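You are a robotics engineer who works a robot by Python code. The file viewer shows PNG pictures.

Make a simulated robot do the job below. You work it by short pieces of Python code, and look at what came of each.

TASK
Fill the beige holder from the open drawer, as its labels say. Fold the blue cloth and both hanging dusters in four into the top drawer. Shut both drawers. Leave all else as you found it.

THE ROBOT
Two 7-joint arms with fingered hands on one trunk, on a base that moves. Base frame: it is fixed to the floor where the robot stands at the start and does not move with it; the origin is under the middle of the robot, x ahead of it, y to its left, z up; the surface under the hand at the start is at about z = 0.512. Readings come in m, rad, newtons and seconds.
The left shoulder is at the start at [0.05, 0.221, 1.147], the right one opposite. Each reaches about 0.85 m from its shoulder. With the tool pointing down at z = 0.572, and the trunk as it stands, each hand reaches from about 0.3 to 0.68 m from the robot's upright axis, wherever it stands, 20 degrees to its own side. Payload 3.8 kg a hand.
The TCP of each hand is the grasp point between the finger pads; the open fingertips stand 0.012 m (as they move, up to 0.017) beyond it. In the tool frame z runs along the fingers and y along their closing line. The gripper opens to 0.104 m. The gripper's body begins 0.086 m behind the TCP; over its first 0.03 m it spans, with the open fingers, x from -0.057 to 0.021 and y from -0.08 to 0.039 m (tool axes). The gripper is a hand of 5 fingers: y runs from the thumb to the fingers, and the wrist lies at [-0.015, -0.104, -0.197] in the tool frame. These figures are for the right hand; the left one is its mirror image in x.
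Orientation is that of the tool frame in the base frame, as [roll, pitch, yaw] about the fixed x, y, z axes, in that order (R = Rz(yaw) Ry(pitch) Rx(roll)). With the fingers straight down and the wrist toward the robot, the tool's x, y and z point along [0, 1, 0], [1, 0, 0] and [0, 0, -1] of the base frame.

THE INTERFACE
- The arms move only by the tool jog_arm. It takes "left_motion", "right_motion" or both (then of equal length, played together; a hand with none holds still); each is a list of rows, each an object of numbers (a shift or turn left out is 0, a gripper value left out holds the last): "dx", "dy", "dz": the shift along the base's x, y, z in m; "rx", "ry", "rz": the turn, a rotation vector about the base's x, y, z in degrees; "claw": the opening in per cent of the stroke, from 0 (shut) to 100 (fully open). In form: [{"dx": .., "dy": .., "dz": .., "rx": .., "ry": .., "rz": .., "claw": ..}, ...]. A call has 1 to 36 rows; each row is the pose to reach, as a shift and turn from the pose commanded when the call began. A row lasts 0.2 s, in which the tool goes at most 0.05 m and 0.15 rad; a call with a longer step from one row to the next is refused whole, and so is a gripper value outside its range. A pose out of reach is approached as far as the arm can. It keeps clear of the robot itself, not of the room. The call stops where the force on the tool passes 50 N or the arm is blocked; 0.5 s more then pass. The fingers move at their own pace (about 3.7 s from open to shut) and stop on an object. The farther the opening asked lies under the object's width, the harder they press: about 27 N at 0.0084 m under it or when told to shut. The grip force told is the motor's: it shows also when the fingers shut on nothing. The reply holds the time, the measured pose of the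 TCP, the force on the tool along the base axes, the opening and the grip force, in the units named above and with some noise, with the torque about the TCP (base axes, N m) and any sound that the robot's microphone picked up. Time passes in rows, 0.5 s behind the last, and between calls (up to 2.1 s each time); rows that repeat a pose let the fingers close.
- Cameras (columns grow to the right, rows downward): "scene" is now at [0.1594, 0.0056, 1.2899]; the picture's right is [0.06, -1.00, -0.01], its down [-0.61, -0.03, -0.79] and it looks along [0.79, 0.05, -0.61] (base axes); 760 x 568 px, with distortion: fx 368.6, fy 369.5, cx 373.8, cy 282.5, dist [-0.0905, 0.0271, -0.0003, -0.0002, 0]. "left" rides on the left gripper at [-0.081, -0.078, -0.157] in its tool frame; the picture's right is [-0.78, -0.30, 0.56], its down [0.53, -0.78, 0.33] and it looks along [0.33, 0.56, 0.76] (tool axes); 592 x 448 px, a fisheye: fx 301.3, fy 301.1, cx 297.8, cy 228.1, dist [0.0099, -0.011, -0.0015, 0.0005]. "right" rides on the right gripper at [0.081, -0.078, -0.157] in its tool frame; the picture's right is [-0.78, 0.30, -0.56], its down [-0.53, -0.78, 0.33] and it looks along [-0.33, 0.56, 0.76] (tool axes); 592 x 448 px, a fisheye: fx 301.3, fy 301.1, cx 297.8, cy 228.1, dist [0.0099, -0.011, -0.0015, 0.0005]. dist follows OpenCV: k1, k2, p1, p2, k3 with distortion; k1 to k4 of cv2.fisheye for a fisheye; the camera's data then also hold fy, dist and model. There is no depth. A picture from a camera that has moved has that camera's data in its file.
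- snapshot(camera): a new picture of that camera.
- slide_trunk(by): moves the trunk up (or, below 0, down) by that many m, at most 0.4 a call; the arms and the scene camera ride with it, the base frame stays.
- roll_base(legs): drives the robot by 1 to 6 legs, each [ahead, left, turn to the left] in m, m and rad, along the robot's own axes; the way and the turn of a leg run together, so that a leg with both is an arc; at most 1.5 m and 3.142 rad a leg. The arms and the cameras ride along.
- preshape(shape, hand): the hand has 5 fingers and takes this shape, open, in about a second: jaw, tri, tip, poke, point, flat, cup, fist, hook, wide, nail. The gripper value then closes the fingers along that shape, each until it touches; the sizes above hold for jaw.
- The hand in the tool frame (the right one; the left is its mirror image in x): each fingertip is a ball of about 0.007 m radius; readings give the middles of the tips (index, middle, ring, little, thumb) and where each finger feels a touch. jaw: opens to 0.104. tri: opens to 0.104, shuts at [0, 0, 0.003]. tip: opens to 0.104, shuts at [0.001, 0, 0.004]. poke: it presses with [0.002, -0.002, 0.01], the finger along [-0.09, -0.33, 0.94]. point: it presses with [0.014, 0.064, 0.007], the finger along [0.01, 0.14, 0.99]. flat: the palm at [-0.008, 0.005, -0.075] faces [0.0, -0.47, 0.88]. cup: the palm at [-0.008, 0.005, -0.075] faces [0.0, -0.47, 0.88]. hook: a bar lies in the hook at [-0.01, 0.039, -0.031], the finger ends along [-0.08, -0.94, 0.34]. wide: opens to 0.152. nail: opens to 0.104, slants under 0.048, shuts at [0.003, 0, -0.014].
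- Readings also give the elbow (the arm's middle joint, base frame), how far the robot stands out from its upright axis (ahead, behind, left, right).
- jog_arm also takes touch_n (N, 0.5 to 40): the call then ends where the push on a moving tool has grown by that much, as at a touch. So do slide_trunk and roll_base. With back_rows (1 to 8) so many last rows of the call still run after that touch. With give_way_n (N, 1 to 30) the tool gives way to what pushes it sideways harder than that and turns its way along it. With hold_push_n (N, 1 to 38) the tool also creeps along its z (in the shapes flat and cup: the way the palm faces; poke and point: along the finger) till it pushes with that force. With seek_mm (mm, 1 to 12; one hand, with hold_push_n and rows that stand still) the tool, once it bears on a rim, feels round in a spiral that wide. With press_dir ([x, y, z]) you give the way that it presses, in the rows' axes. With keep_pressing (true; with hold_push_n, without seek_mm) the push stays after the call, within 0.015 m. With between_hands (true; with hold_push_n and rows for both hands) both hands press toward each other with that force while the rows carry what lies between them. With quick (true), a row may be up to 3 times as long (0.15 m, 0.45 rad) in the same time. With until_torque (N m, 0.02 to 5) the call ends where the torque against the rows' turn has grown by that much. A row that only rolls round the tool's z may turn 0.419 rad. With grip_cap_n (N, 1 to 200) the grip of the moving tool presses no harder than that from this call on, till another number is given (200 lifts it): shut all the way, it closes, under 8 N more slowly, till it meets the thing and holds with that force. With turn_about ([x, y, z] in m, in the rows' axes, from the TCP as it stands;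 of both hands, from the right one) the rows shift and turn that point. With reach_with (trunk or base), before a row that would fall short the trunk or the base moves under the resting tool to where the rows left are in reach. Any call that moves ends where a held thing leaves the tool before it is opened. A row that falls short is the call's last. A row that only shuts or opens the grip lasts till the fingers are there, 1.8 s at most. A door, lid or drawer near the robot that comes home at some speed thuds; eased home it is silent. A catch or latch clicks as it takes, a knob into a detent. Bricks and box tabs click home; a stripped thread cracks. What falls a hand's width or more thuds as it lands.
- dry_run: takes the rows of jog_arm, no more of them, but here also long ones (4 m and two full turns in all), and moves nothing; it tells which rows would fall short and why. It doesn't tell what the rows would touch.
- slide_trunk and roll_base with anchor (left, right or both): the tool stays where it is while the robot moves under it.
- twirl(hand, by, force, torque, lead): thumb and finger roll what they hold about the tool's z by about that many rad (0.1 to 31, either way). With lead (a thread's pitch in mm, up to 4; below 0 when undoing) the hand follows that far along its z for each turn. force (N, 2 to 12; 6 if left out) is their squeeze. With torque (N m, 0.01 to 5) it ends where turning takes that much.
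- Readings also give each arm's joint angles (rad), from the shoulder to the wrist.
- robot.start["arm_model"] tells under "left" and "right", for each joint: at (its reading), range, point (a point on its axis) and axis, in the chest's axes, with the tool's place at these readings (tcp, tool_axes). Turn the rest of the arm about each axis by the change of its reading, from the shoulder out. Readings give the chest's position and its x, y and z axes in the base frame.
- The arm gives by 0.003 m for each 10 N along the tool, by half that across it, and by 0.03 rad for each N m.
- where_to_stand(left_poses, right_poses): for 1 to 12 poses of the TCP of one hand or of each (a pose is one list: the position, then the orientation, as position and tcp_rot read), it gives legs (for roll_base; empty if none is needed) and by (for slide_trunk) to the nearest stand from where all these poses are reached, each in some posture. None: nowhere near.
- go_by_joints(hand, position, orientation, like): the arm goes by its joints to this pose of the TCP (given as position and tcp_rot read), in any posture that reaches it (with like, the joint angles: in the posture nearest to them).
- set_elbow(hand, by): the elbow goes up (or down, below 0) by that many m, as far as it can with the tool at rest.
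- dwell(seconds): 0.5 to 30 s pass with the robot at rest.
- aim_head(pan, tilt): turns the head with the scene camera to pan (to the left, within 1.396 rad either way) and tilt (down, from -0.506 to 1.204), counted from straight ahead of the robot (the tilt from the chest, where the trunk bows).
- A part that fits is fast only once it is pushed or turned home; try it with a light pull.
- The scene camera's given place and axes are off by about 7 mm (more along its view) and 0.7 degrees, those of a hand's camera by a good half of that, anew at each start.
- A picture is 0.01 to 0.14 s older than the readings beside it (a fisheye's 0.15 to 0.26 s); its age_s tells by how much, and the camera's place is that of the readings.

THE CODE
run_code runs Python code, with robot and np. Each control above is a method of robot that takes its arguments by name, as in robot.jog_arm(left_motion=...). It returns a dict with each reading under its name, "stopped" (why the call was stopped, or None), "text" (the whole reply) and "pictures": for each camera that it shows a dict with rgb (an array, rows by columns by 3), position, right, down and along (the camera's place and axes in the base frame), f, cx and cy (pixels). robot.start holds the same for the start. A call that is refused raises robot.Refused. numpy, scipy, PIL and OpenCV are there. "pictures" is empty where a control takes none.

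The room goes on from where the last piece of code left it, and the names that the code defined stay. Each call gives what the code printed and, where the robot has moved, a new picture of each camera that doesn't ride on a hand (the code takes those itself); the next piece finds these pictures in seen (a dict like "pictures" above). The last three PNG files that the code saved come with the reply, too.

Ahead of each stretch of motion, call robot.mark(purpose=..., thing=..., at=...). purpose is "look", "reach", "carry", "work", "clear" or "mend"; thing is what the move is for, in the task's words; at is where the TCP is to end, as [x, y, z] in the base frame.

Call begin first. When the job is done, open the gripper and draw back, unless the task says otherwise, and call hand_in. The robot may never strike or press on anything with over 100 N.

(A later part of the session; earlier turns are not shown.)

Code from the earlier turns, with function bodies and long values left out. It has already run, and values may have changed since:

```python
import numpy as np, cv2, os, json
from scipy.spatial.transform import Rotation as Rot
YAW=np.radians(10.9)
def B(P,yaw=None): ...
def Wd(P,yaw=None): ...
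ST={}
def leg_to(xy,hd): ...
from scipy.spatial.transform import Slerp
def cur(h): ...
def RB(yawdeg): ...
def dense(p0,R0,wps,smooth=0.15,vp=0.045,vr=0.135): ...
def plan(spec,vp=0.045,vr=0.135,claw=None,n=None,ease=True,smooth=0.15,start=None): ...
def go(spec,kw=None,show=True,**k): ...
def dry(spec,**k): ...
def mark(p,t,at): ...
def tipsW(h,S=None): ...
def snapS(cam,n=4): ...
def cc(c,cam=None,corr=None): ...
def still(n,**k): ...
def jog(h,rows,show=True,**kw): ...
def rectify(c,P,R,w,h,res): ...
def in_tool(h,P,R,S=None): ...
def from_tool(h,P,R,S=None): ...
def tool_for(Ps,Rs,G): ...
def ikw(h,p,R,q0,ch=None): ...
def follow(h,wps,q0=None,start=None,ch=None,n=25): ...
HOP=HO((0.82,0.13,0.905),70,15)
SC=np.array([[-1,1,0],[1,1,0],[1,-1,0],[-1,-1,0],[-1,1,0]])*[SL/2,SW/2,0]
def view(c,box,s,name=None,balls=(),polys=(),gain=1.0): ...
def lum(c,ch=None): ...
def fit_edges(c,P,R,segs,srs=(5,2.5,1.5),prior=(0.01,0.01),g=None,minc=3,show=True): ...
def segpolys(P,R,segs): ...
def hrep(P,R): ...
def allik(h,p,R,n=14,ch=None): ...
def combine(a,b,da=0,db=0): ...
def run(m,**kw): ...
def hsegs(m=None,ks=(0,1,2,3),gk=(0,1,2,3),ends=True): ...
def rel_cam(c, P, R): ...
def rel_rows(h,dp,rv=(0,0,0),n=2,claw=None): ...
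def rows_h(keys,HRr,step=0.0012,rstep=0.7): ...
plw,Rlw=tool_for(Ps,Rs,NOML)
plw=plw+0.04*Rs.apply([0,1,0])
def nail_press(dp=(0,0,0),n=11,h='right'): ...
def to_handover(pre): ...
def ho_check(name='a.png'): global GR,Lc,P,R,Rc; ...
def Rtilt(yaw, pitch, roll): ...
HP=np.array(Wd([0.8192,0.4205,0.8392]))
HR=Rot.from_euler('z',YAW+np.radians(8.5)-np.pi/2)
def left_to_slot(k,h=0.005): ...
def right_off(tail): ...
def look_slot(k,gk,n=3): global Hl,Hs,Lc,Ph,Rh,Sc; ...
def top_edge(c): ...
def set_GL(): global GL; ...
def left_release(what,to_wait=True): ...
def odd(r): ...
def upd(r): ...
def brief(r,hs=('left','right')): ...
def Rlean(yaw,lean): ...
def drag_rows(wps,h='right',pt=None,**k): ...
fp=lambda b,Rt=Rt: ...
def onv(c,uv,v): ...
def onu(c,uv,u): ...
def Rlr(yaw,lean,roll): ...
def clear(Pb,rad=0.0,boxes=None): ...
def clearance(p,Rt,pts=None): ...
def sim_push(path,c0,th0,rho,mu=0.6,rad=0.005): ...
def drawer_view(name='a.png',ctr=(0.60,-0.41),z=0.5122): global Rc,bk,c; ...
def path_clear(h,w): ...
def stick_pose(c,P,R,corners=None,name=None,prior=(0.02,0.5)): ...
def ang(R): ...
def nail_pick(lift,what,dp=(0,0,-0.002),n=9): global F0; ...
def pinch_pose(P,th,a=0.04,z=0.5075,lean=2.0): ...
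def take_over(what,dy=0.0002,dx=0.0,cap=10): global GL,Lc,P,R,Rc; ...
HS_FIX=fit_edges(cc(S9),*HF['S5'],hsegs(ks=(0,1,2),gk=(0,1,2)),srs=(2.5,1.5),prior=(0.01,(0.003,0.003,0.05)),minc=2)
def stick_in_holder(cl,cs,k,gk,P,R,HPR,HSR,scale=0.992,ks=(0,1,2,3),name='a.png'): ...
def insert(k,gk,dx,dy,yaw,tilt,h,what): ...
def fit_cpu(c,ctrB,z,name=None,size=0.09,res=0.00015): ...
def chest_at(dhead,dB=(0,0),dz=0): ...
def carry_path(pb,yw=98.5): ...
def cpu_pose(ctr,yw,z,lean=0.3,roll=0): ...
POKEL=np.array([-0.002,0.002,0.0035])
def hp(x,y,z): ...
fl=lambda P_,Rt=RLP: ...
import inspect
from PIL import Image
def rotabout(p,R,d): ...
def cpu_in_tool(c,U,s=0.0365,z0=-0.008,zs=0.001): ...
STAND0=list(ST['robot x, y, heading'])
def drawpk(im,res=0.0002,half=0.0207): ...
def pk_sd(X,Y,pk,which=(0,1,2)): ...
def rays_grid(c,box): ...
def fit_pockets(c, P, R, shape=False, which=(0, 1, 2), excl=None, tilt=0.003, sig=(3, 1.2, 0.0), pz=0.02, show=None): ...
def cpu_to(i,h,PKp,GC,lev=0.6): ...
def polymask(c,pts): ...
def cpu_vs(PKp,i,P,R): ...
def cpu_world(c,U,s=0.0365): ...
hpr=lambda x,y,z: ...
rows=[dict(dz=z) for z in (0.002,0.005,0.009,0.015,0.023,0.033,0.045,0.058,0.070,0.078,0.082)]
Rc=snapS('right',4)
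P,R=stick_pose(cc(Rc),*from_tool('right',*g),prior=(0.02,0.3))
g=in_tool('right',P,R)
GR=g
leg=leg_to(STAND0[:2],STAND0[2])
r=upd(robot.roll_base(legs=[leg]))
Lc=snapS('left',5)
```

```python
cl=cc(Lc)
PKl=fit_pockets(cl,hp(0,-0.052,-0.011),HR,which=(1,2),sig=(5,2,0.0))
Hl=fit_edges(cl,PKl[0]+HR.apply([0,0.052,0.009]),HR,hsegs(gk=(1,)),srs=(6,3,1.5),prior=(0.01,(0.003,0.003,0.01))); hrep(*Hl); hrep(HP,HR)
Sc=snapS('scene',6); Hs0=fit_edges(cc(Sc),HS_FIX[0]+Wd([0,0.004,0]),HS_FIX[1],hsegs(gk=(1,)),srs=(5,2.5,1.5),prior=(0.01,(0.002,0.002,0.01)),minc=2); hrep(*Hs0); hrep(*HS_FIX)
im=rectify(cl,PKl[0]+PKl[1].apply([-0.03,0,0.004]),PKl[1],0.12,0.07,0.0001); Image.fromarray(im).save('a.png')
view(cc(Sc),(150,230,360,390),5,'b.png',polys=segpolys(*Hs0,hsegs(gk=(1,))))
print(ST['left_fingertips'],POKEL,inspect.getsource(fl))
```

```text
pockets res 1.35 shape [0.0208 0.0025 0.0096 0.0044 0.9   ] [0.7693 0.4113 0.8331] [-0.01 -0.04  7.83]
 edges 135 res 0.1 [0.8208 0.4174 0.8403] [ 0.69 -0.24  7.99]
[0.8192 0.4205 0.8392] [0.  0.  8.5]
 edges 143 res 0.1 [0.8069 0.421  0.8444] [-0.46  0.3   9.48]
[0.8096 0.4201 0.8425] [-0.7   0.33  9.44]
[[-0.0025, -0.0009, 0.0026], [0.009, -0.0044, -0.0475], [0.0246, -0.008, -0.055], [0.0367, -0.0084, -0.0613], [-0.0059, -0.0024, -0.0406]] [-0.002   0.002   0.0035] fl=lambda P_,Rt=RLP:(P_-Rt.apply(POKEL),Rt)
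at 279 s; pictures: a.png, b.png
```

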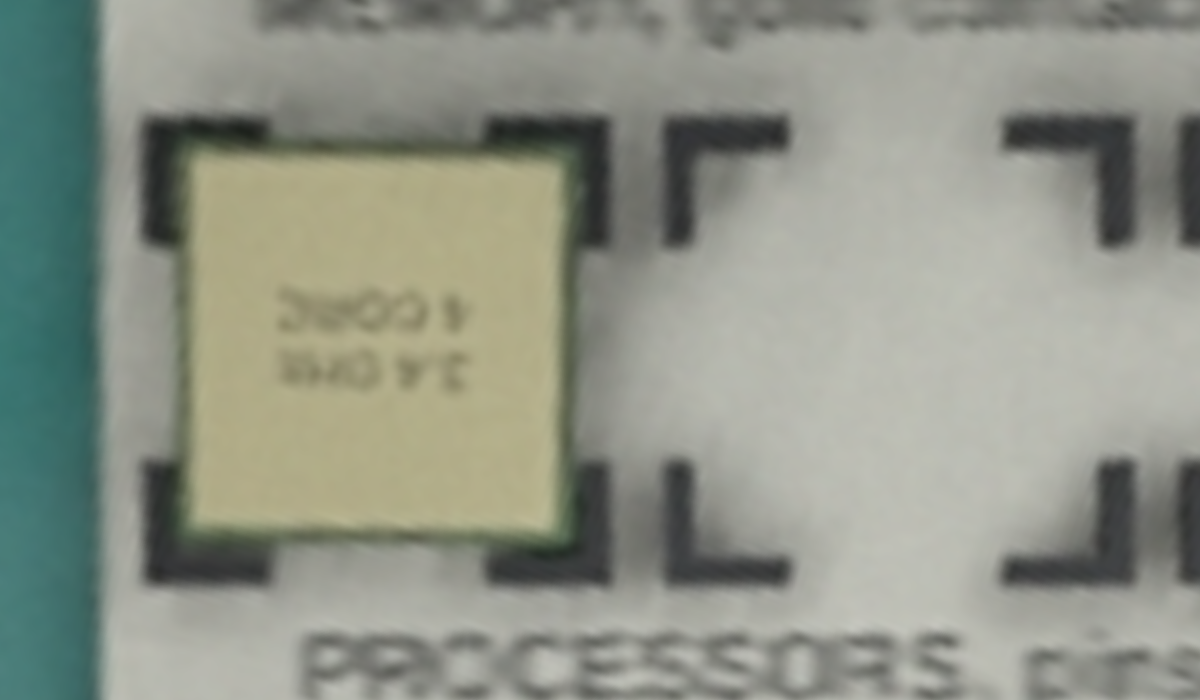

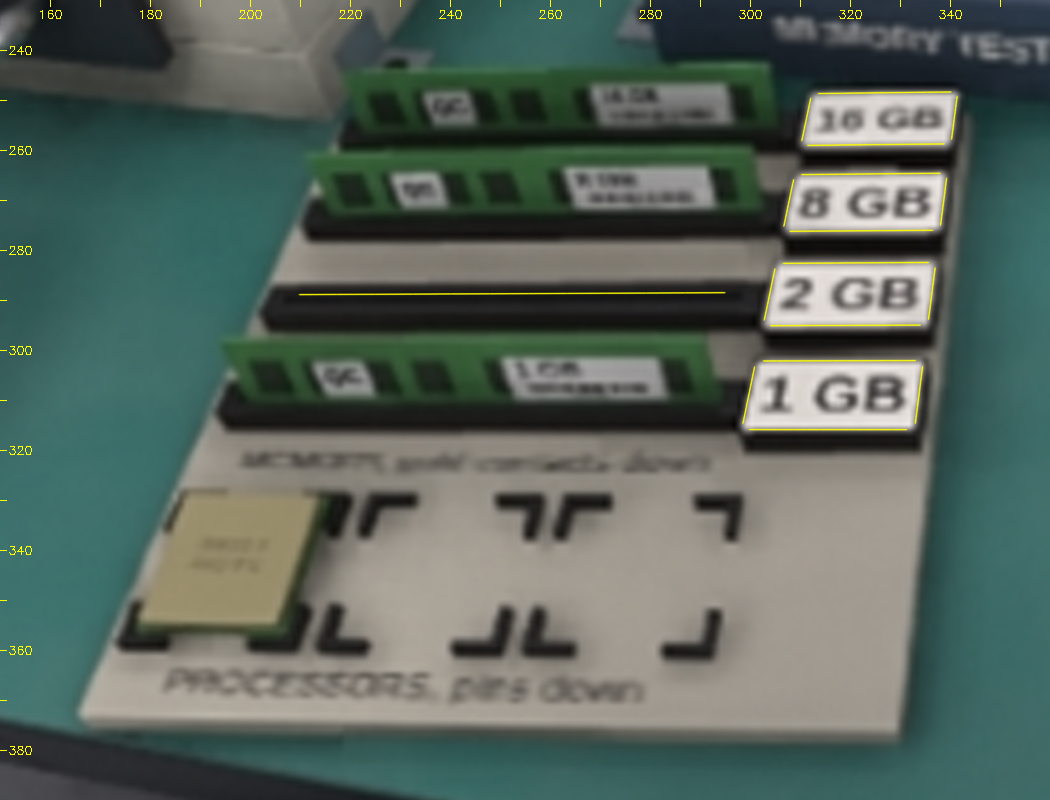

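```python
HRl=Rot.from_euler('z',YAW+np.radians(8.1-90)); pkl=lambda x,y,z: np.r_[PKl[0][:2],0.832]+HRl.apply([x-0.052,y,z])
RtN=Rlean(8.1,13); TIPL=np.array([-0.0025,-0.0009,0.0026]); fl2=lambda P_:(P_-RtN.apply(TIPL),RtN)
w=[fl2(pkl(-0.006,0.029,0.05)),fl2(pkl(-0.003,0.0305,0.0105))]
print(follow('left',w)[:4]); 
mark("mend","processor that rests on its pocket's bracket",w[-1][0])
r=go({'left':w},vp=0.03)
Lc=snapS('left',4); Sc=snapS('scene',4)
a=view(cc(Lc),(230,190,410,370),5,None,tipsW('left')[[0]],gain=1.3); b=view(cc(Sc),(150,280,250,380),9,None,gain=1.3); Image.fromarray(np.hstack([a,b])).save('a.png')
```

```text
(array([ 2.4615,  1.86  , -2.5156,  2.4633,  0.5295, -1.0127,  1.0594]), np.float64(0.025737468994239468), np.float64(0.04999999999999982), np.float64(1.0224361697249256))
  !! left hand out of reach, approached as far as the arm can: row 3 (row 3: joint 4 at its end (1 is at the shoulder); short by 0.021 m and 0.07 rad)
t 280.2 stopped: None
  left B [0.784  0.5048 0.9089] F [0.1, 0.1, -0.4]  w 0.0 gf 0.1 elb [0.38 0.66 1.15] q [ 1.1   1.92 -0.96  2.51  0.96 -0.96  1.18] touch None
at 280 s; pictures: scene, a.png
```

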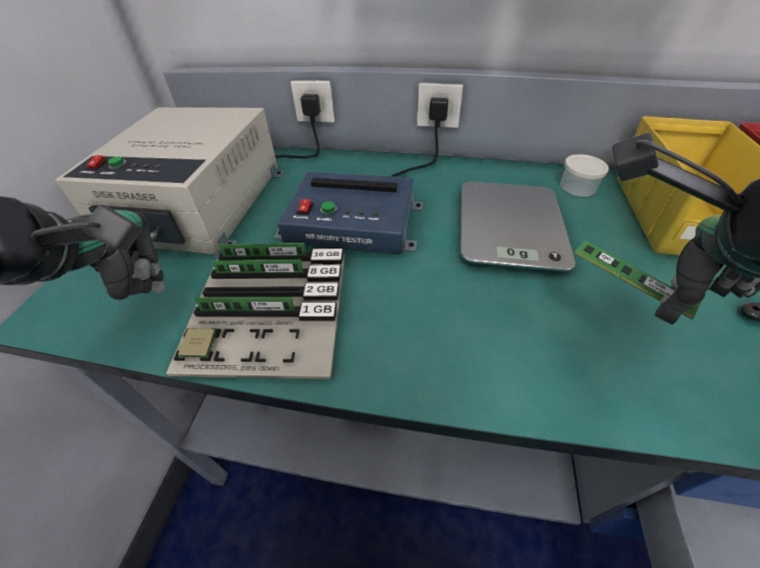

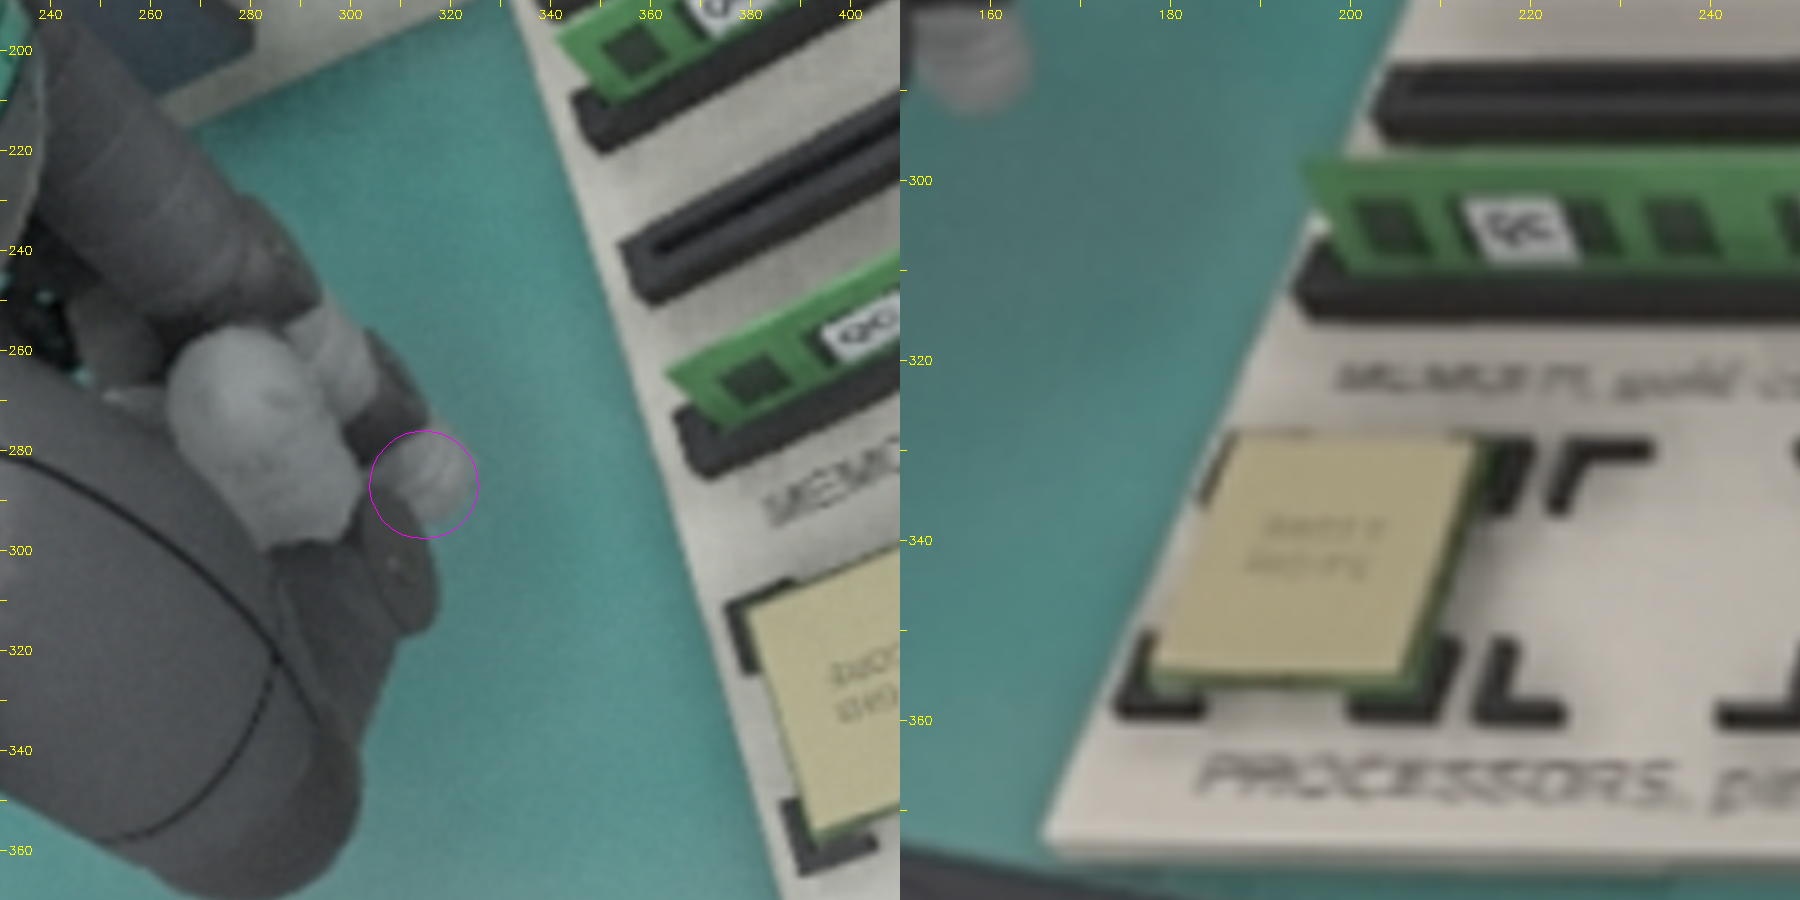

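```python
for yw in (20,8,-20,-40,-60,-80):
    for ln in (13,5,-3):
        RtN=Rlean(yw,ln); w=[fl2(pkl(-0.006,0.029,0.05)),fl2(pkl(-0.003,0.0305,0.0105)),fl2(pkl(-0.003,0.022,0.0105))]
        q,e,mm,ze,pts=follow('left',w); print(yw,ln,q.round(2),round(e,4),round(mm,2),round(ze,2))
```

```text
20 13 [ 2.41  1.63 -2.52  2.46  0.46 -1.21  1.46] 0.0327 0.05 1.06
20 5 [ 2.49  1.65 -2.5   2.46  0.67 -1.26  1.35] 0.0134 0.05 1.07
20 -3 [ 1.25  1.61 -1.22  2.43  0.87 -1.25  1.32] 0.0108 0.05 1.09
8 13 [ 2.46  1.88 -2.52  2.46  0.54 -1.01  1.03] 0.0269 0.05 1.02
8 5 [ 2.    1.74 -2.01  2.46  0.74 -1.05  1.1 ] 0.0108 0.05 1.08
8 -3 [ 1.19  1.68 -1.16  2.41  0.95 -1.07  1.08] 0.0108 0.05 1.1
-20 13 [ 1.46  1.9  -1.59  2.4   1.07 -0.44  0.41] 0.0108 0.05 1.11
-20 5 [ 1.23  1.83 -1.29  2.37  1.22 -0.59  0.38] 0.0108 0.05 1.12
-20 -3 [ 1.15  1.74 -1.14  2.31  1.32 -0.8   0.35] 0.0108 0.05 1.11
-40 13 [ 1.32  1.85 -1.44  2.23  2.01 -0.46 -0.68] 0.0108 0.05 1.12
-40 5 [ 1.2   1.79 -1.24  2.22  1.81 -0.6  -0.42] 0.0108 0.05 1.12
-40 -3 [ 1.14  1.71 -1.11  2.19  1.68 -0.8  -0.25] 0.0108 0.05 1.11
-60 13 [ 1.35  1.73 -1.42  2.03  2.34 -0.76 -1.19] 0.0108 0.05 1.1
-60 5 [ 1.22  1.69 -1.23  2.06  2.12 -0.83 -0.95] 0.0108 0.05 1.1
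-60 -3 [ 1.15  1.62 -1.1   2.07  1.92 -0.95 -0.74] 0.0108 0.05 1.09
-80 13 [ 1.33  1.58 -1.35  1.84  2.4  -1.09 -1.45] 0.0108 0.05 1.09
-80 5 [ 1.23  1.55 -1.19  1.89  2.21 -1.11 -1.27] 0.0108 0.05 1.08
-80 -3 [ 1.17  1.51 -1.07  1.94  2.02 -1.17 -1.1 ] 0.0108 0.05 1.08
at 280 s; pictures: none, as the robot has not moved
```

```python
RtN=Rlean(-25,6); w=[fl2(pkl(-0.006,0.029,0.045)),fl2(pkl(-0.003,0.0305,0.013))]
r=dry({'left':w},vp=0.03)
if 'every row' in r['text']:
    r=go({'left':w},vp=0.03)
    Lc=snapS('left',4); Sc=snapS('scene',4)
    PKl2=fit_pockets(cc(Lc),*PKl,which=(1,2),sig=(4,2,0.0)); print((PKl2[1].inv().apply(tipsW('left')[0]-PKl2[0])+[0.052,0,0])*1e3)
    a=view(cc(Lc),(250,200,430,380),5,None,tipsW('left')[[0]],gain=1.3); b=view(cc(Sc),(150,280,250,380),9,None,gain=1.3); Image.fromarray(np.hstack([a,b])).save('a.png')
```

```text
8 rows: every row is in reach
left fingertips at the last pose, as now bent (base frame): [[0.689, 0.612, 0.845], [0.683, 0.625, 0.895], [0.682, 0.641, 0.902], [0.685, 0.653, 0.908], [0.681, 0.61, 0.889]]
t 282.9 stopped: None
  left B [0.793  0.4727 0.8487] F [-0.3, -0.2, 0.3]  w 0.0 gf 0.1 elb [0.41 0.67 1.14] q [ 0.94  1.85 -1.03  2.31  1.4  -0.48  0.2 ] touch None
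pockets res 1.29 shape [0.0208 0.0025 0.0096 0.0044 0.9   ] [0.7657 0.4147 0.8322] [-0.14  0.06  8.36]
[ 0.3423 33.4713 13.8164]
at 283 s; pictures: scene, a.png
```

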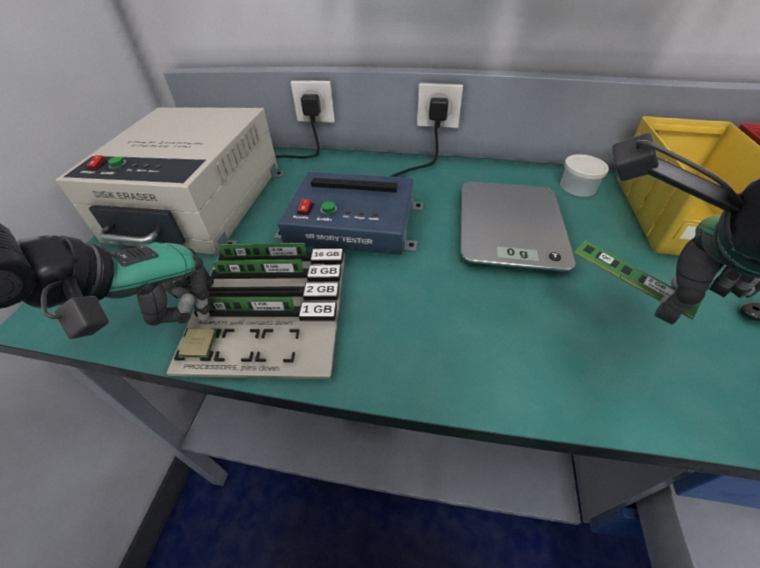

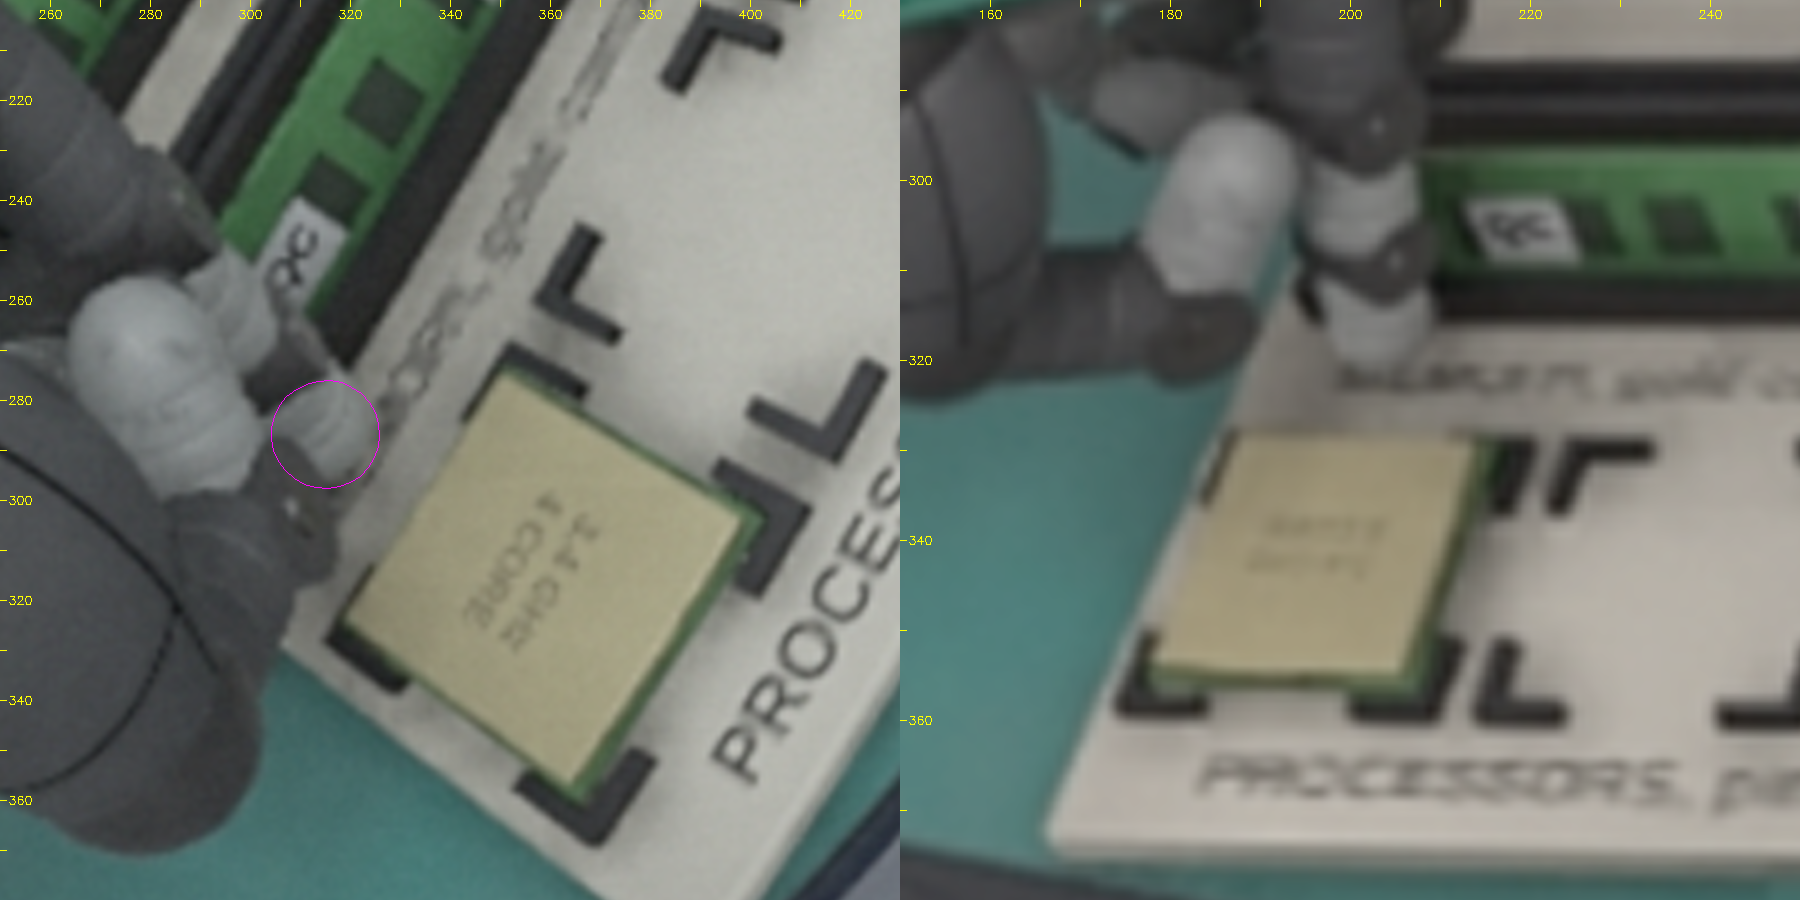

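```python
p0=np.array(ST['left_position'])
rows=rows_h([(-0.004,-0.004,-0.0036,0,0,0),(-0.004,-0.011,-0.0036,0,0,0)],HRl,step=0.0015)
r=jog('left',rows,touch_n=2.2); print(HRl.inv().apply(np.array(r['left_position'])-p0)*1e3)
Lc=snapS('left',4); Sc=snapS('scene',4)
a=view(cc(Lc),(250,200,430,380),5,None,tipsW('left')[[0]],gain=1.3); b=view(cc(Sc),(150,280,250,380),9,None,gain=1.3); Image.fromarray(np.hstack([a,b])).save('a.png')
```

```text
t 285.2 stopped: None
  left B [0.7821 0.4746 0.8454] F [0.1, 0.3, 0.0]  w 0.0 gf 0.1 elb [0.4  0.67 1.15] q [ 0.93  1.9  -1.05  2.34  1.4  -0.44  0.19] touch None
[ -3.3921 -10.4658  -3.3   ]
at 285 s; pictures: scene, a.png
```

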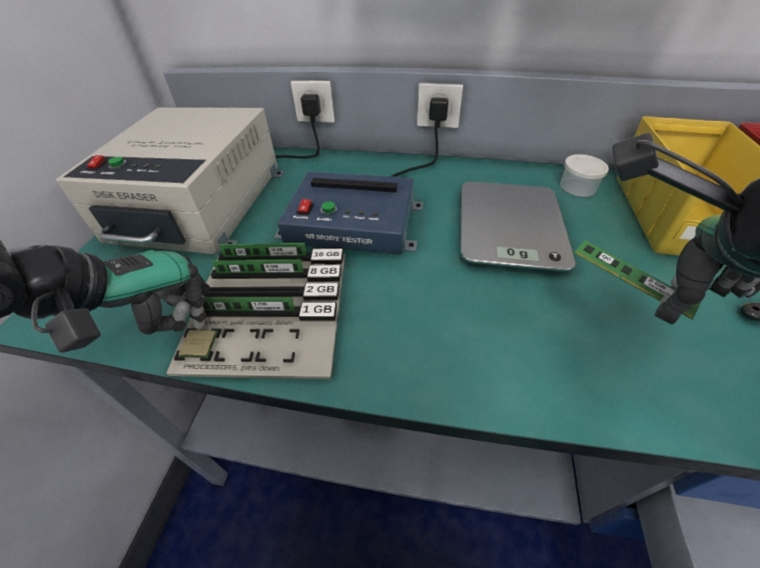

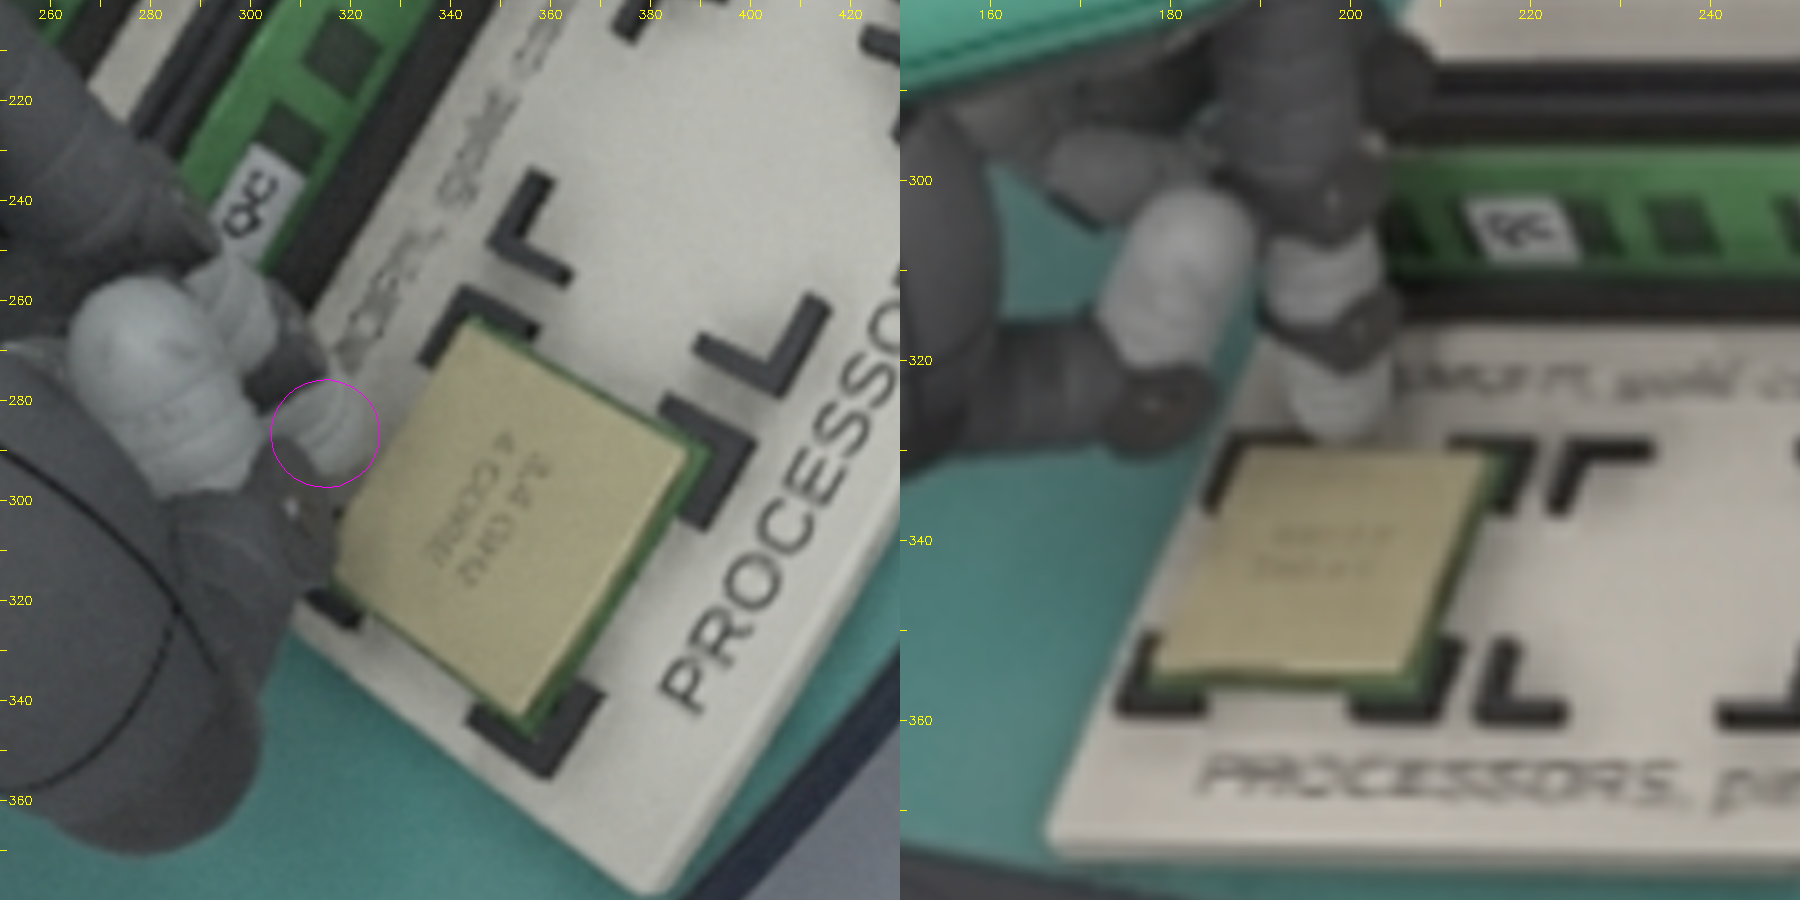

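```python
p0,R0=cur('left')
wl1=[(p0+[0,0,0.045],R0),(Wd([0.82,0.37,0.935]),Slerp([0,1],Rot.concatenate([R0,Rlw]))(0.4))]
q,e,mm,ze,pts=follow('left',wl1); print(q.round(2),e,mm,ze); print(follow('left',[(plw,Rlw)],q,wl1[-1])[:4])
pr,Rr=tool_for(*HOP,GR); print(B(pr),B(plw),np.degrees((Rot.from_euler('z',-YAW)*Rlw).as_euler('xyz')))
pm=0.7*pr+0.3*Wd([0.76,-0.26,0.915]); Rm=Slerp([0,1],Rot.concatenate([RB(18),Rr]))(0.7)
wr=[(pm,Rm),(pr,Rr)]; print(follow('right',wr)[:4])
PP,RR,_=dense(*cur('right'),wr)
LT=plw+Rlw.apply([[-0.006,0.02,0.004],[0.011,0.02,0.004],[0,-0.02,0.003]])
SS=np.array([[x,y,0] for x in np.linspace(-0.067,0.067,15) for y in(-0.015,0,0.015)])
print([round(float(np.linalg.norm((PP[i]+RR[i].apply(GR[0]+GR[1].apply(SS)))[:,None]-LT,axis=2).min()),3) for i in range(0,400,30)]); dry({'left':wl1})
```

```text
[ 1.16  1.18 -0.72  2.06  1.49 -1.54  1.01] 5.05876139905761e-05 0.155475197600091 1.0355349101763773
(array([ 1.1661,  0.6589, -0.8445,  1.7185,  1.7075, -1.5877,  2.1402]), np.float64(0.00018972142496122835), np.float64(0.3189736666391718), np.float64(0.9681493193114405))
[0.86   0.1188 0.898 ] [0.8358 0.1763 0.9174] [-105.    0.  160.]
(array([-0.9038,  2.2732,  0.9549,  1.9871,  2.1645, -0.3687, -0.5755]), np.float64(0.00019311025375032365), np.float64(0.12862382246877013), np.float64(1.1690409975560938))
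[0.162, 0.144, 0.129, 0.118, 0.111, 0.103, 0.097, 0.096, 0.099, 0.107, 0.115, 0.113, 0.084, 0.047]
9 rows: every row is in reach
left fingertips at the last pose, as now bent (base frame): [[0.734, 0.515, 0.933], [0.741, 0.545, 0.974], [0.734, 0.561, 0.978], [0.731, 0.574, 0.979], [0.746, 0.53, 0.973]]
at 285 s; pictures: scene
```

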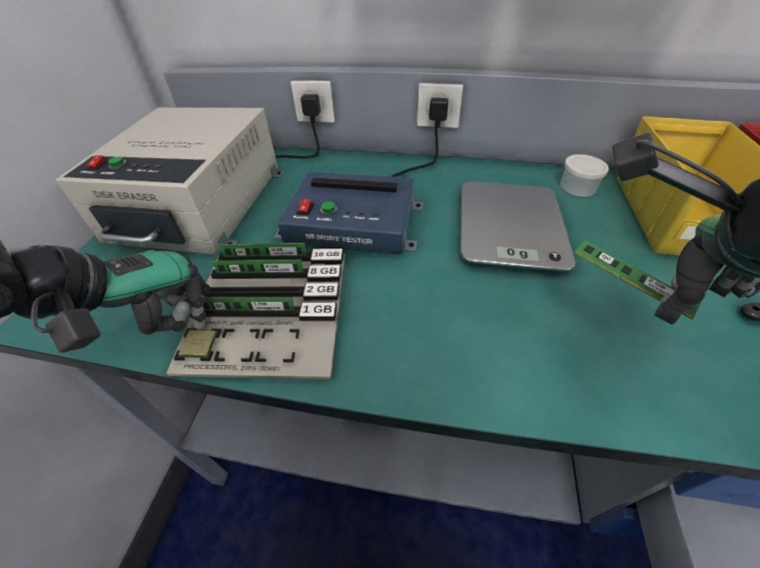

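```python
wl1=[(p0+[0,0,0.05],R0),(Wd([0.82,0.37,0.95]),Slerp([0,1],Rot.concatenate([R0,Rlw]))(0.35))]
mark("reach","2 GB memory stick",plw)
r=go({'left':wl1})
r=upd(robot.preshape(shape='tri',hand='left'))
mL=plan({'left':[(Wd([0.83,0.26,0.945]),Slerp([0,1],Rot.concatenate([cur('left')[1],Rlw]))(0.55)),(plw,Rlw)]},claw={'left':24}); mR=plan({'right':wr})
print(len(mL['left_motion']),len(mR['right_motion']))
m=combine(mL,mR,0,max(0,len(mL['left_motion'])+4-len(mR['right_motion'])))
d=robot.dry_run(**m); print(d['text'][:200])
if 'every row' in d['text']:
    r=run(m); ho_check()
```

```text
t 287.3 stopped: None
  left B [0.8199 0.3704 0.9493] F [-0.4, 0.1, -0.3]  w 0.0 gf 0.0 elb [0.55 0.64 1.04] q [ 1.19  1.19 -0.71  2.09  1.48 -1.54  0.96] touch None
12 16
every row is in reach
left fingertips at the last pose, as now bent (base frame): [[0.797, 0.341, 0.86], [0.78, 0.343, 0.86], [0.77, 0.385, 0.939], [0.759, 0.393, 0.94], [0.784, 0.314, 0.973]]
right f
t 292.0 stopped: None
  left B [0.8361 0.1762 0.9177] F [-0.3, -0.1, -0.8]  w 0.0225 gf 0.1 elb [0.64 0.54 0.97] q [ 1.15  0.65 -0.83  1.72  1.7  -1.6   2.14] touch None
  right B [0.86   0.119  0.8986] F [-0.5, -1.0, -0.8]  w 0.022 gf 4.5 elb [ 0.62 -0.27  1.17] q [-0.91  2.27  0.96  1.99  2.17 -0.37 -0.58] touch [[-0.0005, 0.0131, -0.0071], None, None, None, [0.0034, -0.0173, -0.0084]]
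pts 24 res 0.19
in right [ 0.0399 -0.0011 -0.0093] in left [-0.0032 -0.0036  0.0479] [-0.3711 -0.205  -0.0907]
at 292 s; pictures: scene, a.png
```

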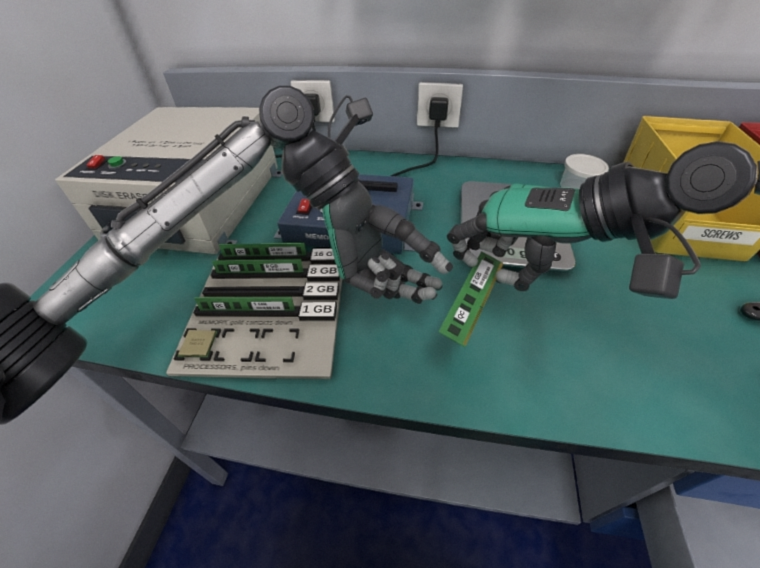

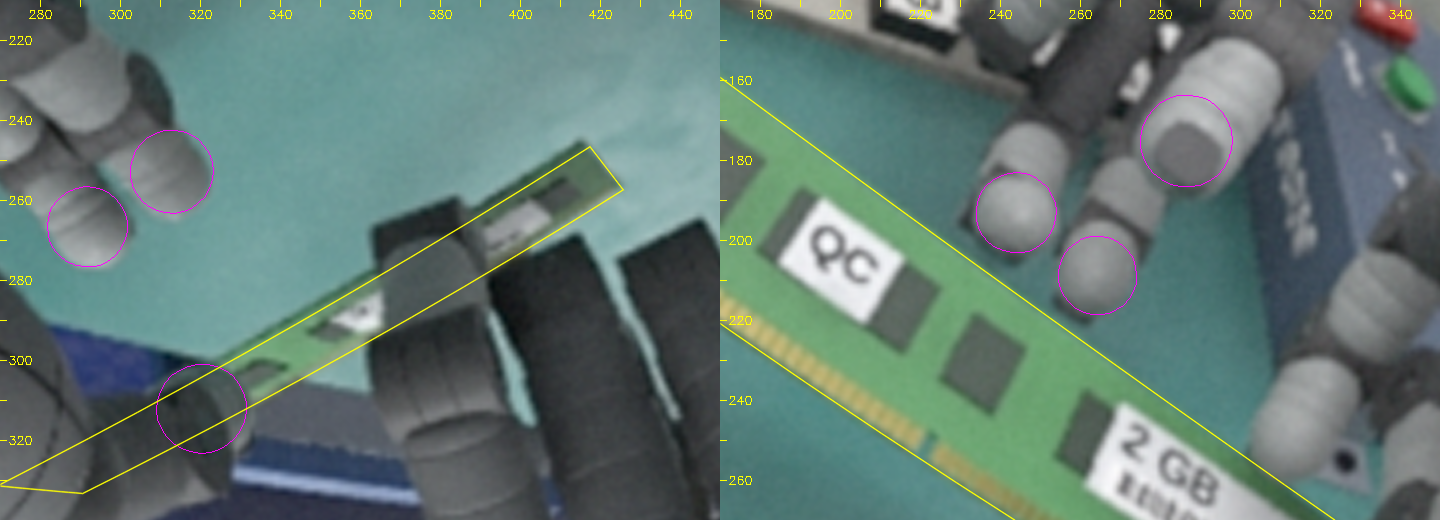

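```python
ok=take_over("2 GB memory stick",dx=GR[0][0]-0.042,cap=10); print(ok)
```

```text
t 294.7 stopped: None
  left B [0.8231 0.1417 0.9105] F [0.0, 0.3, -1.0] [-0.01, 0.19, -0.72] w 0.0018 gf 10.3 elb [0.65 0.53 0.96] q [ 1.16  0.6  -0.89  1.75  1.66 -1.55  2.22] touch [[-0.0093, 0.0003, 0.0046], [0.0091, 0.0009, 0.0035], None, None, [0.0005, -0.0037, 0.002]]
[[-0.0081, 0.0006, 0.004], [0.0083, -0.0002, 0.003], None, None, [-0.0001, -0.0029, 0.0025]] [[-0.0088, 0.0064, 0.0044], [0.0077, 0.005, 0.0028], [0.0247, -0.0054, -0.0651], [0.0371, -0.005, -0.07], [0.0003, -0.0077, 0.002]]
pts 21 res 0.17
stick in left tool [-0.0029 -0.0021  0.0101] [ 2.3658  1.1196 -1.3163]
True
at 297 s; pictures: scene, a.png
```

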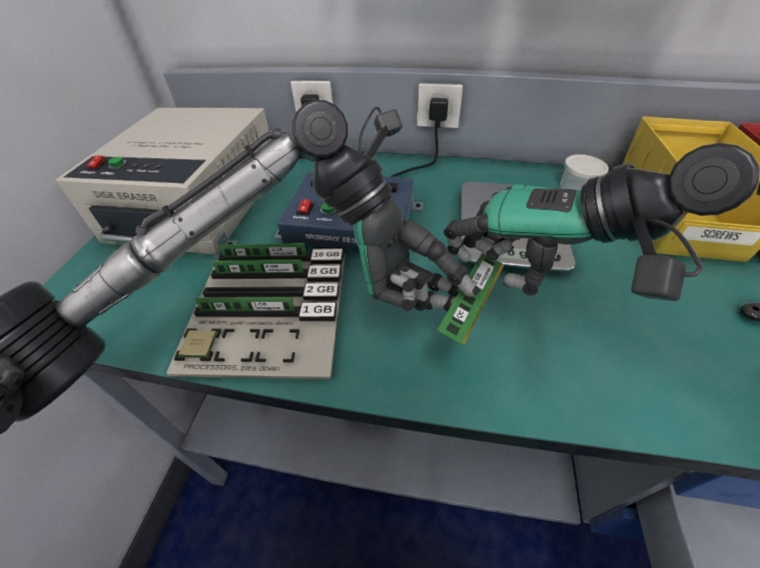

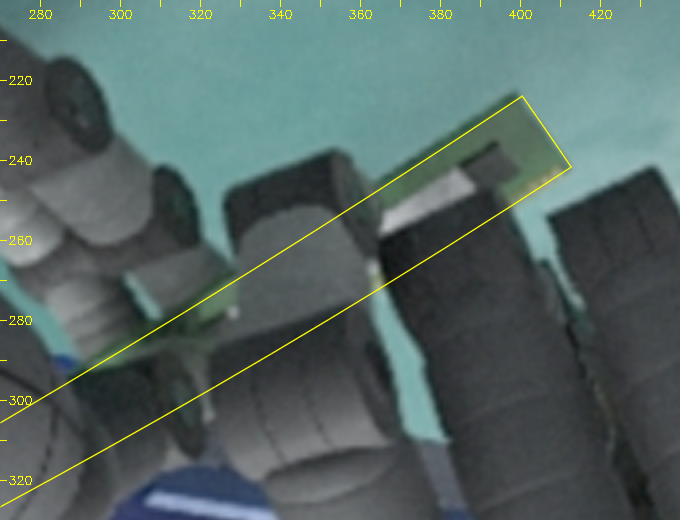

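```python
HS_FIX=Hs0
CB=(np.array([0.4625,-0.3643]),34.3); CC=(np.array([0.4305,-0.448]),58.4)
def best(h,p,Rt,ch=None,n=10):
    o=allik(h,p,Rt,n,ch); out=[]
    for m,q,el in o:
        pts=ikw(h,p,Rt,q,ch)[2]; out.append((m,q,el,clearance(p,Rt,pts),round(clear(np.linspace(pts[1],pts[3],10),0.05),3)))
    return out
for dh in (0,35):
    ch=chest_at(dh)
    for nm,(c_,a_) in (('B',CB),('C',CC),('C2',(np.array([0.56,-0.40]),58.4)),('B2',(np.array([0.56,-0.33]),34.3))):
        for yw in (a_-90,a_,a_+90):
            p,Rt=cpu_pose(c_,yw,0.5075); o=best('right',p,Rt,ch,8)
            print(dh,nm,round(yw),clearance(p,Rt),o[0] if o else None)
```

```text
0 B -56 [ 0.015  0.047 -0.012] (0.39, array([-0.67, -0.01,  0.7 ,  1.71,  0.38, -0.41,  0.32]), array([ 0.22, -0.08,  0.89]), array([ 0.015,  0.047, -0.012,  0.025]), np.float64(0.266))
0 B 34 [ 0.034  0.028 -0.008] (0.83, array([-0.32,  1.4 , -1.06,  1.22,  0.74,  0.81,  0.2 ]), array([ 0.4 , -0.34,  1.02]), array([ 0.034,  0.028, -0.008,  0.025]), np.float64(0.308))
0 B 124 [0.035 0.037 0.089] (0.8, array([-0.35,  1.17, -0.33,  1.14, -1.24,  1.21,  0.28]), array([ 0.39, -0.33,  0.97]), array([0.035, 0.037, 0.089, 0.107]), np.float64(0.285))
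0 C -32 [ 0.     0.011 -0.02 ] (0.45, array([-0.22,  0.04,  1.35,  1.3 ,  1.08, -0.95, -1.21]), array([ 0.31, -0.1 ,  0.82]), array([ 0.   ,  0.011, -0.02 ,  0.034]), np.float64(0.166))
0 C 58 [ 0.011  0.042 -0.012] (0.24, array([-0.04,  0.79,  0.85,  0.28,  1.22, -1.54, -2.65]), array([ 0.4 , -0.28,  0.9 ]), array([ 0.011,  0.042, -0.012,  0.025]), np.float64(0.215))
0 C 148 [0.    0.047 0.073] (0.56, array([ 0.75,  0.41,  2.01,  0.88, -1.34, -1.45,  2.15]), array([ 0.55, -0.2 ,  0.86]), array([0.   , 0.047, 0.073, 0.101]), np.float64(0.107))
0 C2 -32 [0.115 0.075 0.058] (0.36, array([-0.79,  0.77,  0.25,  1.52,  0.07, -0.17,  1.13]), array([ 0.27, -0.27,  0.96]), array([0.115, 0.075, 0.058, 0.059]), np.float64(0.283))
0 C2 58 [0.09  0.047 0.089] (0.19, array([ 0.91,  1.2 , -2.38,  0.83, -2.54, -1.05, -2.8 ]), array([ 0.49, -0.33,  0.98]), array([0.09 , 0.047, 0.089, 0.094]), np.float64(0.213))
0 C2 148 [ 0.11   0.077 -0.017] (0.73, array([ 0.67,  1.15, -1.44,  0.85, -1.18,  1.28,  0.02]), array([ 0.5 , -0.31,  0.96]), array([ 0.11 ,  0.077, -0.017, -0.016]), np.float64(0.197))
0 B2 -56 [0.072 0.043 0.042] (0.48, array([-0.56,  0.08,  0.51,  1.78, -0.04, -0.59,  0.77]), array([ 0.25, -0.1 ,  0.87]), array([0.072, 0.043, 0.042, 0.065]), np.float64(0.226))
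0 B2 34 [0.072 0.041 0.074] (1.13, array([ 0.08,  1.43, -1.26,  1.36,  0.66,  0.57,  0.32]), array([ 0.43, -0.35,  1.02]), array([0.072, 0.041, 0.074, 0.076]), np.float64(0.289))
0 B2 124 [0.045 0.12  0.007] (0.42, array([ 1.06,  0.18,  2.11,  1.11, -1.4 , -1.53,  2.58]), array([ 0.63, -0.14,  0.9 ]), array([0.045, 0.12 , 0.007, 0.009]), np.float64(0.05))
35 B -56 [ 0.015  0.047 -0.012] (0.09, array([ 0.13, -0.12,  2.47,  1.37,  0.75, -1.02, -1.17]), array([0.5 , 0.01, 0.8 ]), array([ 0.015,  0.047, -0.012,  0.025]), np.float64(0.149))
35 B 34 [ 0.034  0.028 -0.008] (0.36, array([-0.68,  0.29,  1.13,  0.39, -1.18,  1.38,  0.66]), array([ 0.44, -0.19,  0.91]), array([ 0.034,  0.028, -0.008,  0.025]), np.float64(0.22))
35 B 124 [0.035 0.037 0.089] (0.14, array([-0.84,  0.87, -0.4 ,  0.71,  2.72, -1.13,  2.82]), array([ 0.54, -0.25,  0.97]), array([0.035, 0.037, 0.089, 0.107]), np.float64(0.171))
35 C -32 [ 0.     0.011 -0.02 ] (0.49, array([-0.66,  0.11,  1.41,  0.52,  2.05, -0.86, -1.71]), array([ 0.4 , -0.15,  0.9 ]), array([ 0.   ,  0.011, -0.02 ,  0.034]), np.float64(0.218))
35 C 58 [ 0.011  0.042 -0.012] None
35 C 148 [0.    0.047 0.073] None
35 C2 -32 [0.115 0.075 0.058] (0.48, array([2.49, 2.03, 1.92, 1.18, 2.17, 1.01, 0.57]), array([ 0.59, -0.25,  0.98]), array([0.115, 0.075, 0.058, 0.059]), np.float64(0.143))
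35 C2 58 [0.09  0.047 0.089] None
35 C2 148 [ 0.11   0.077 -0.017] (0.52, array([-0.55,  1.01, -0.61,  0.55, -0.63,  1.19, -0.43]), array([ 0.6 , -0.23,  0.95]), array([ 0.11 ,  0.077, -0.017, -0.016]), np.float64(0.116))
35 B2 -56 [0.072 0.043 0.042] (0.32, array([-0.5 ,  1.25, -1.3 ,  1.59, -0.46, -1.05, -2.68]), array([ 0.64, -0.24,  1.  ]), array([0.072, 0.043, 0.042, 0.065]), np.float64(0.135))
35 B2 34 [0.072 0.041 0.074] (0.25, array([-0.91,  0.97, -0.68,  0.96,  1.01,  1.06,  0.21]), array([ 0.55, -0.26,  0.99]), array([0.072, 0.041, 0.074, 0.076]), np.float64(0.177))
35 B2 124 [0.045 0.12  0.007] (0.46, array([-0.69,  0.48,  0.75,  0.9 , -1.73,  1.52,  0.13]), array([ 0.48, -0.21,  0.92]), array([0.045, 0.12 , 0.007, 0.009]), np.float64(0.19))
at 297 s; pictures: none, as the robot has not moved
```

```python
wl=left_to_slot(1,h=0.004); wl[1]=(wl[2][0]+[0,0,0.042],wl[1][1]); wl[0]=(wl[0][0]+[0,0,0.015],wl[0][1])
pr,Rr=cur('right'); pB,RBp=cpu_pose(CB[0],124.3,0.5075)
wr=[(pr+0.03*R.apply([0,0,1]),Rr),(Wd([0.76,-0.16,0.93]),RB(70)),(Wd([0.55,-0.38,0.87]),RB(85)),(Wd([0.49,-0.38,0.70]),RB(115)),(pB+Wd([0.005,0,0.05]),RBp)]
print(path_clear('right',wr)); print(follow('right',wr+[(pB,RBp)],n=40)[:4]); 
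dry({'right':wr+[(pB,RBp)]}); dry({'left':wl})
```

```text
[0.049 0.095 0.109]
(array([-0.415 ,  0.9082,  0.1093,  1.1442,  1.4856, -1.4487, -2.8319]), np.float64(0.00010556114154387821), np.float64(0.050000000000000044), np.float64(0.9312258863838528))
24 rows: every row is in reach
right fingertips at the last pose, as now bent (base frame): [[0.502, -0.249, 0.52], [0.533, -0.264, 0.554], [0.547, -0.255, 0.562], [0.556, -0.247, 0.569], [0.544, -0.289, 0.522]]
15 rows: every row is in reach
left fingertips at the last pose, as now bent (base frame): [[0.766, 0.578, 0.864], [0.76, 0.593, 0.864], [0.742, 0.606, 0.932], [0.738, 0.618, 0.936], [0.75, 0.581, 0.865]]
at 297 s; pictures: scene
```

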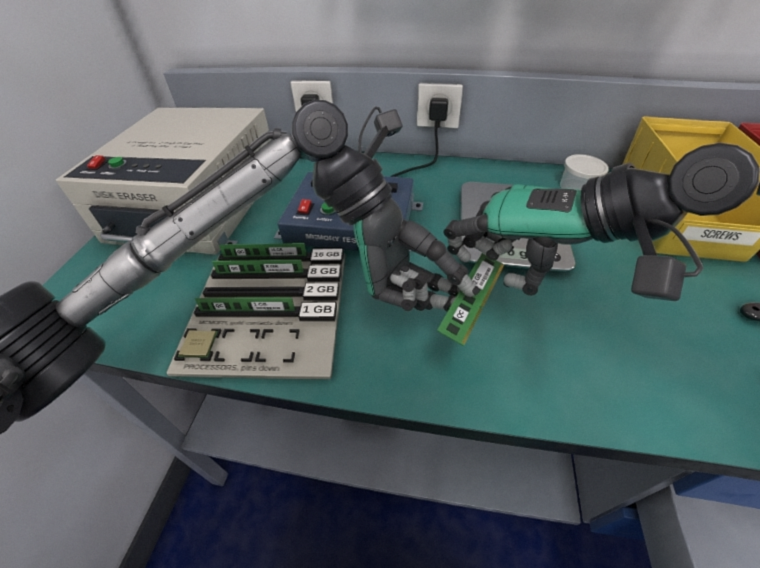

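```python
mR=plan({'right':wr}); mL=plan({'left':wl},vp=0.04)
for x in mR['right_motion'][6:]: x['claw']=46
m=combine(mR,mL,0,4); d=robot.dry_run(**m); print(d['text'][:60])
mark("carry","2 GB memory stick to its slot",wl[-1][0])
if 'every row' in d['text']:
    r=run(m); Hs=HS_FIX; look_slot(1,(1,),n=5)
```

```text
every row is in reach
left fingertips at the last pose, as n
t 302.1 stopped: None
  right B [ 0.4692 -0.3622  0.5573] F [-0.8, -1.4, -0.8]  w 0.0486 gf 0.1 elb [ 0.32 -0.3   0.96] q [-0.61  0.92  0.33  1.35  1.5  -1.53 -2.74] touch None
  left B [0.8548 0.4301 0.8679] F [0.2, 0.3, -0.5]  w 0.0001 gf 10.6 elb [0.5  0.66 1.06] q [ 1.16  1.39 -1.02  2.27  0.86 -1.21  1.1 ] touch [[-0.009, 0.0004, 0.0025], [0.0094, 0.0012, 0.0034], None, None, [-0.0005, -0.003, 0.0028]]
 edges 100 res 0.1 [0.8198 0.4125 0.8393] [0.79 0.3  8.96]
 edges 143 res 0.28 [0.8069 0.4212 0.8444] [-0.46  0.3   9.48]
pts [7, 1] res 0.12
prior lower corners mm [[-74.8, 0.8, 2.4], [58.0, -0.1, 3.6]] rot [-0.79 -0.53 -0.4 ]
fit lower corners mm [[-74.1, 1.4, 2.7], [57.6, 0.5, 4.8]] rot [-1.1  -0.92 -0.44]
at 302 s; pictures: scene, a.png
```

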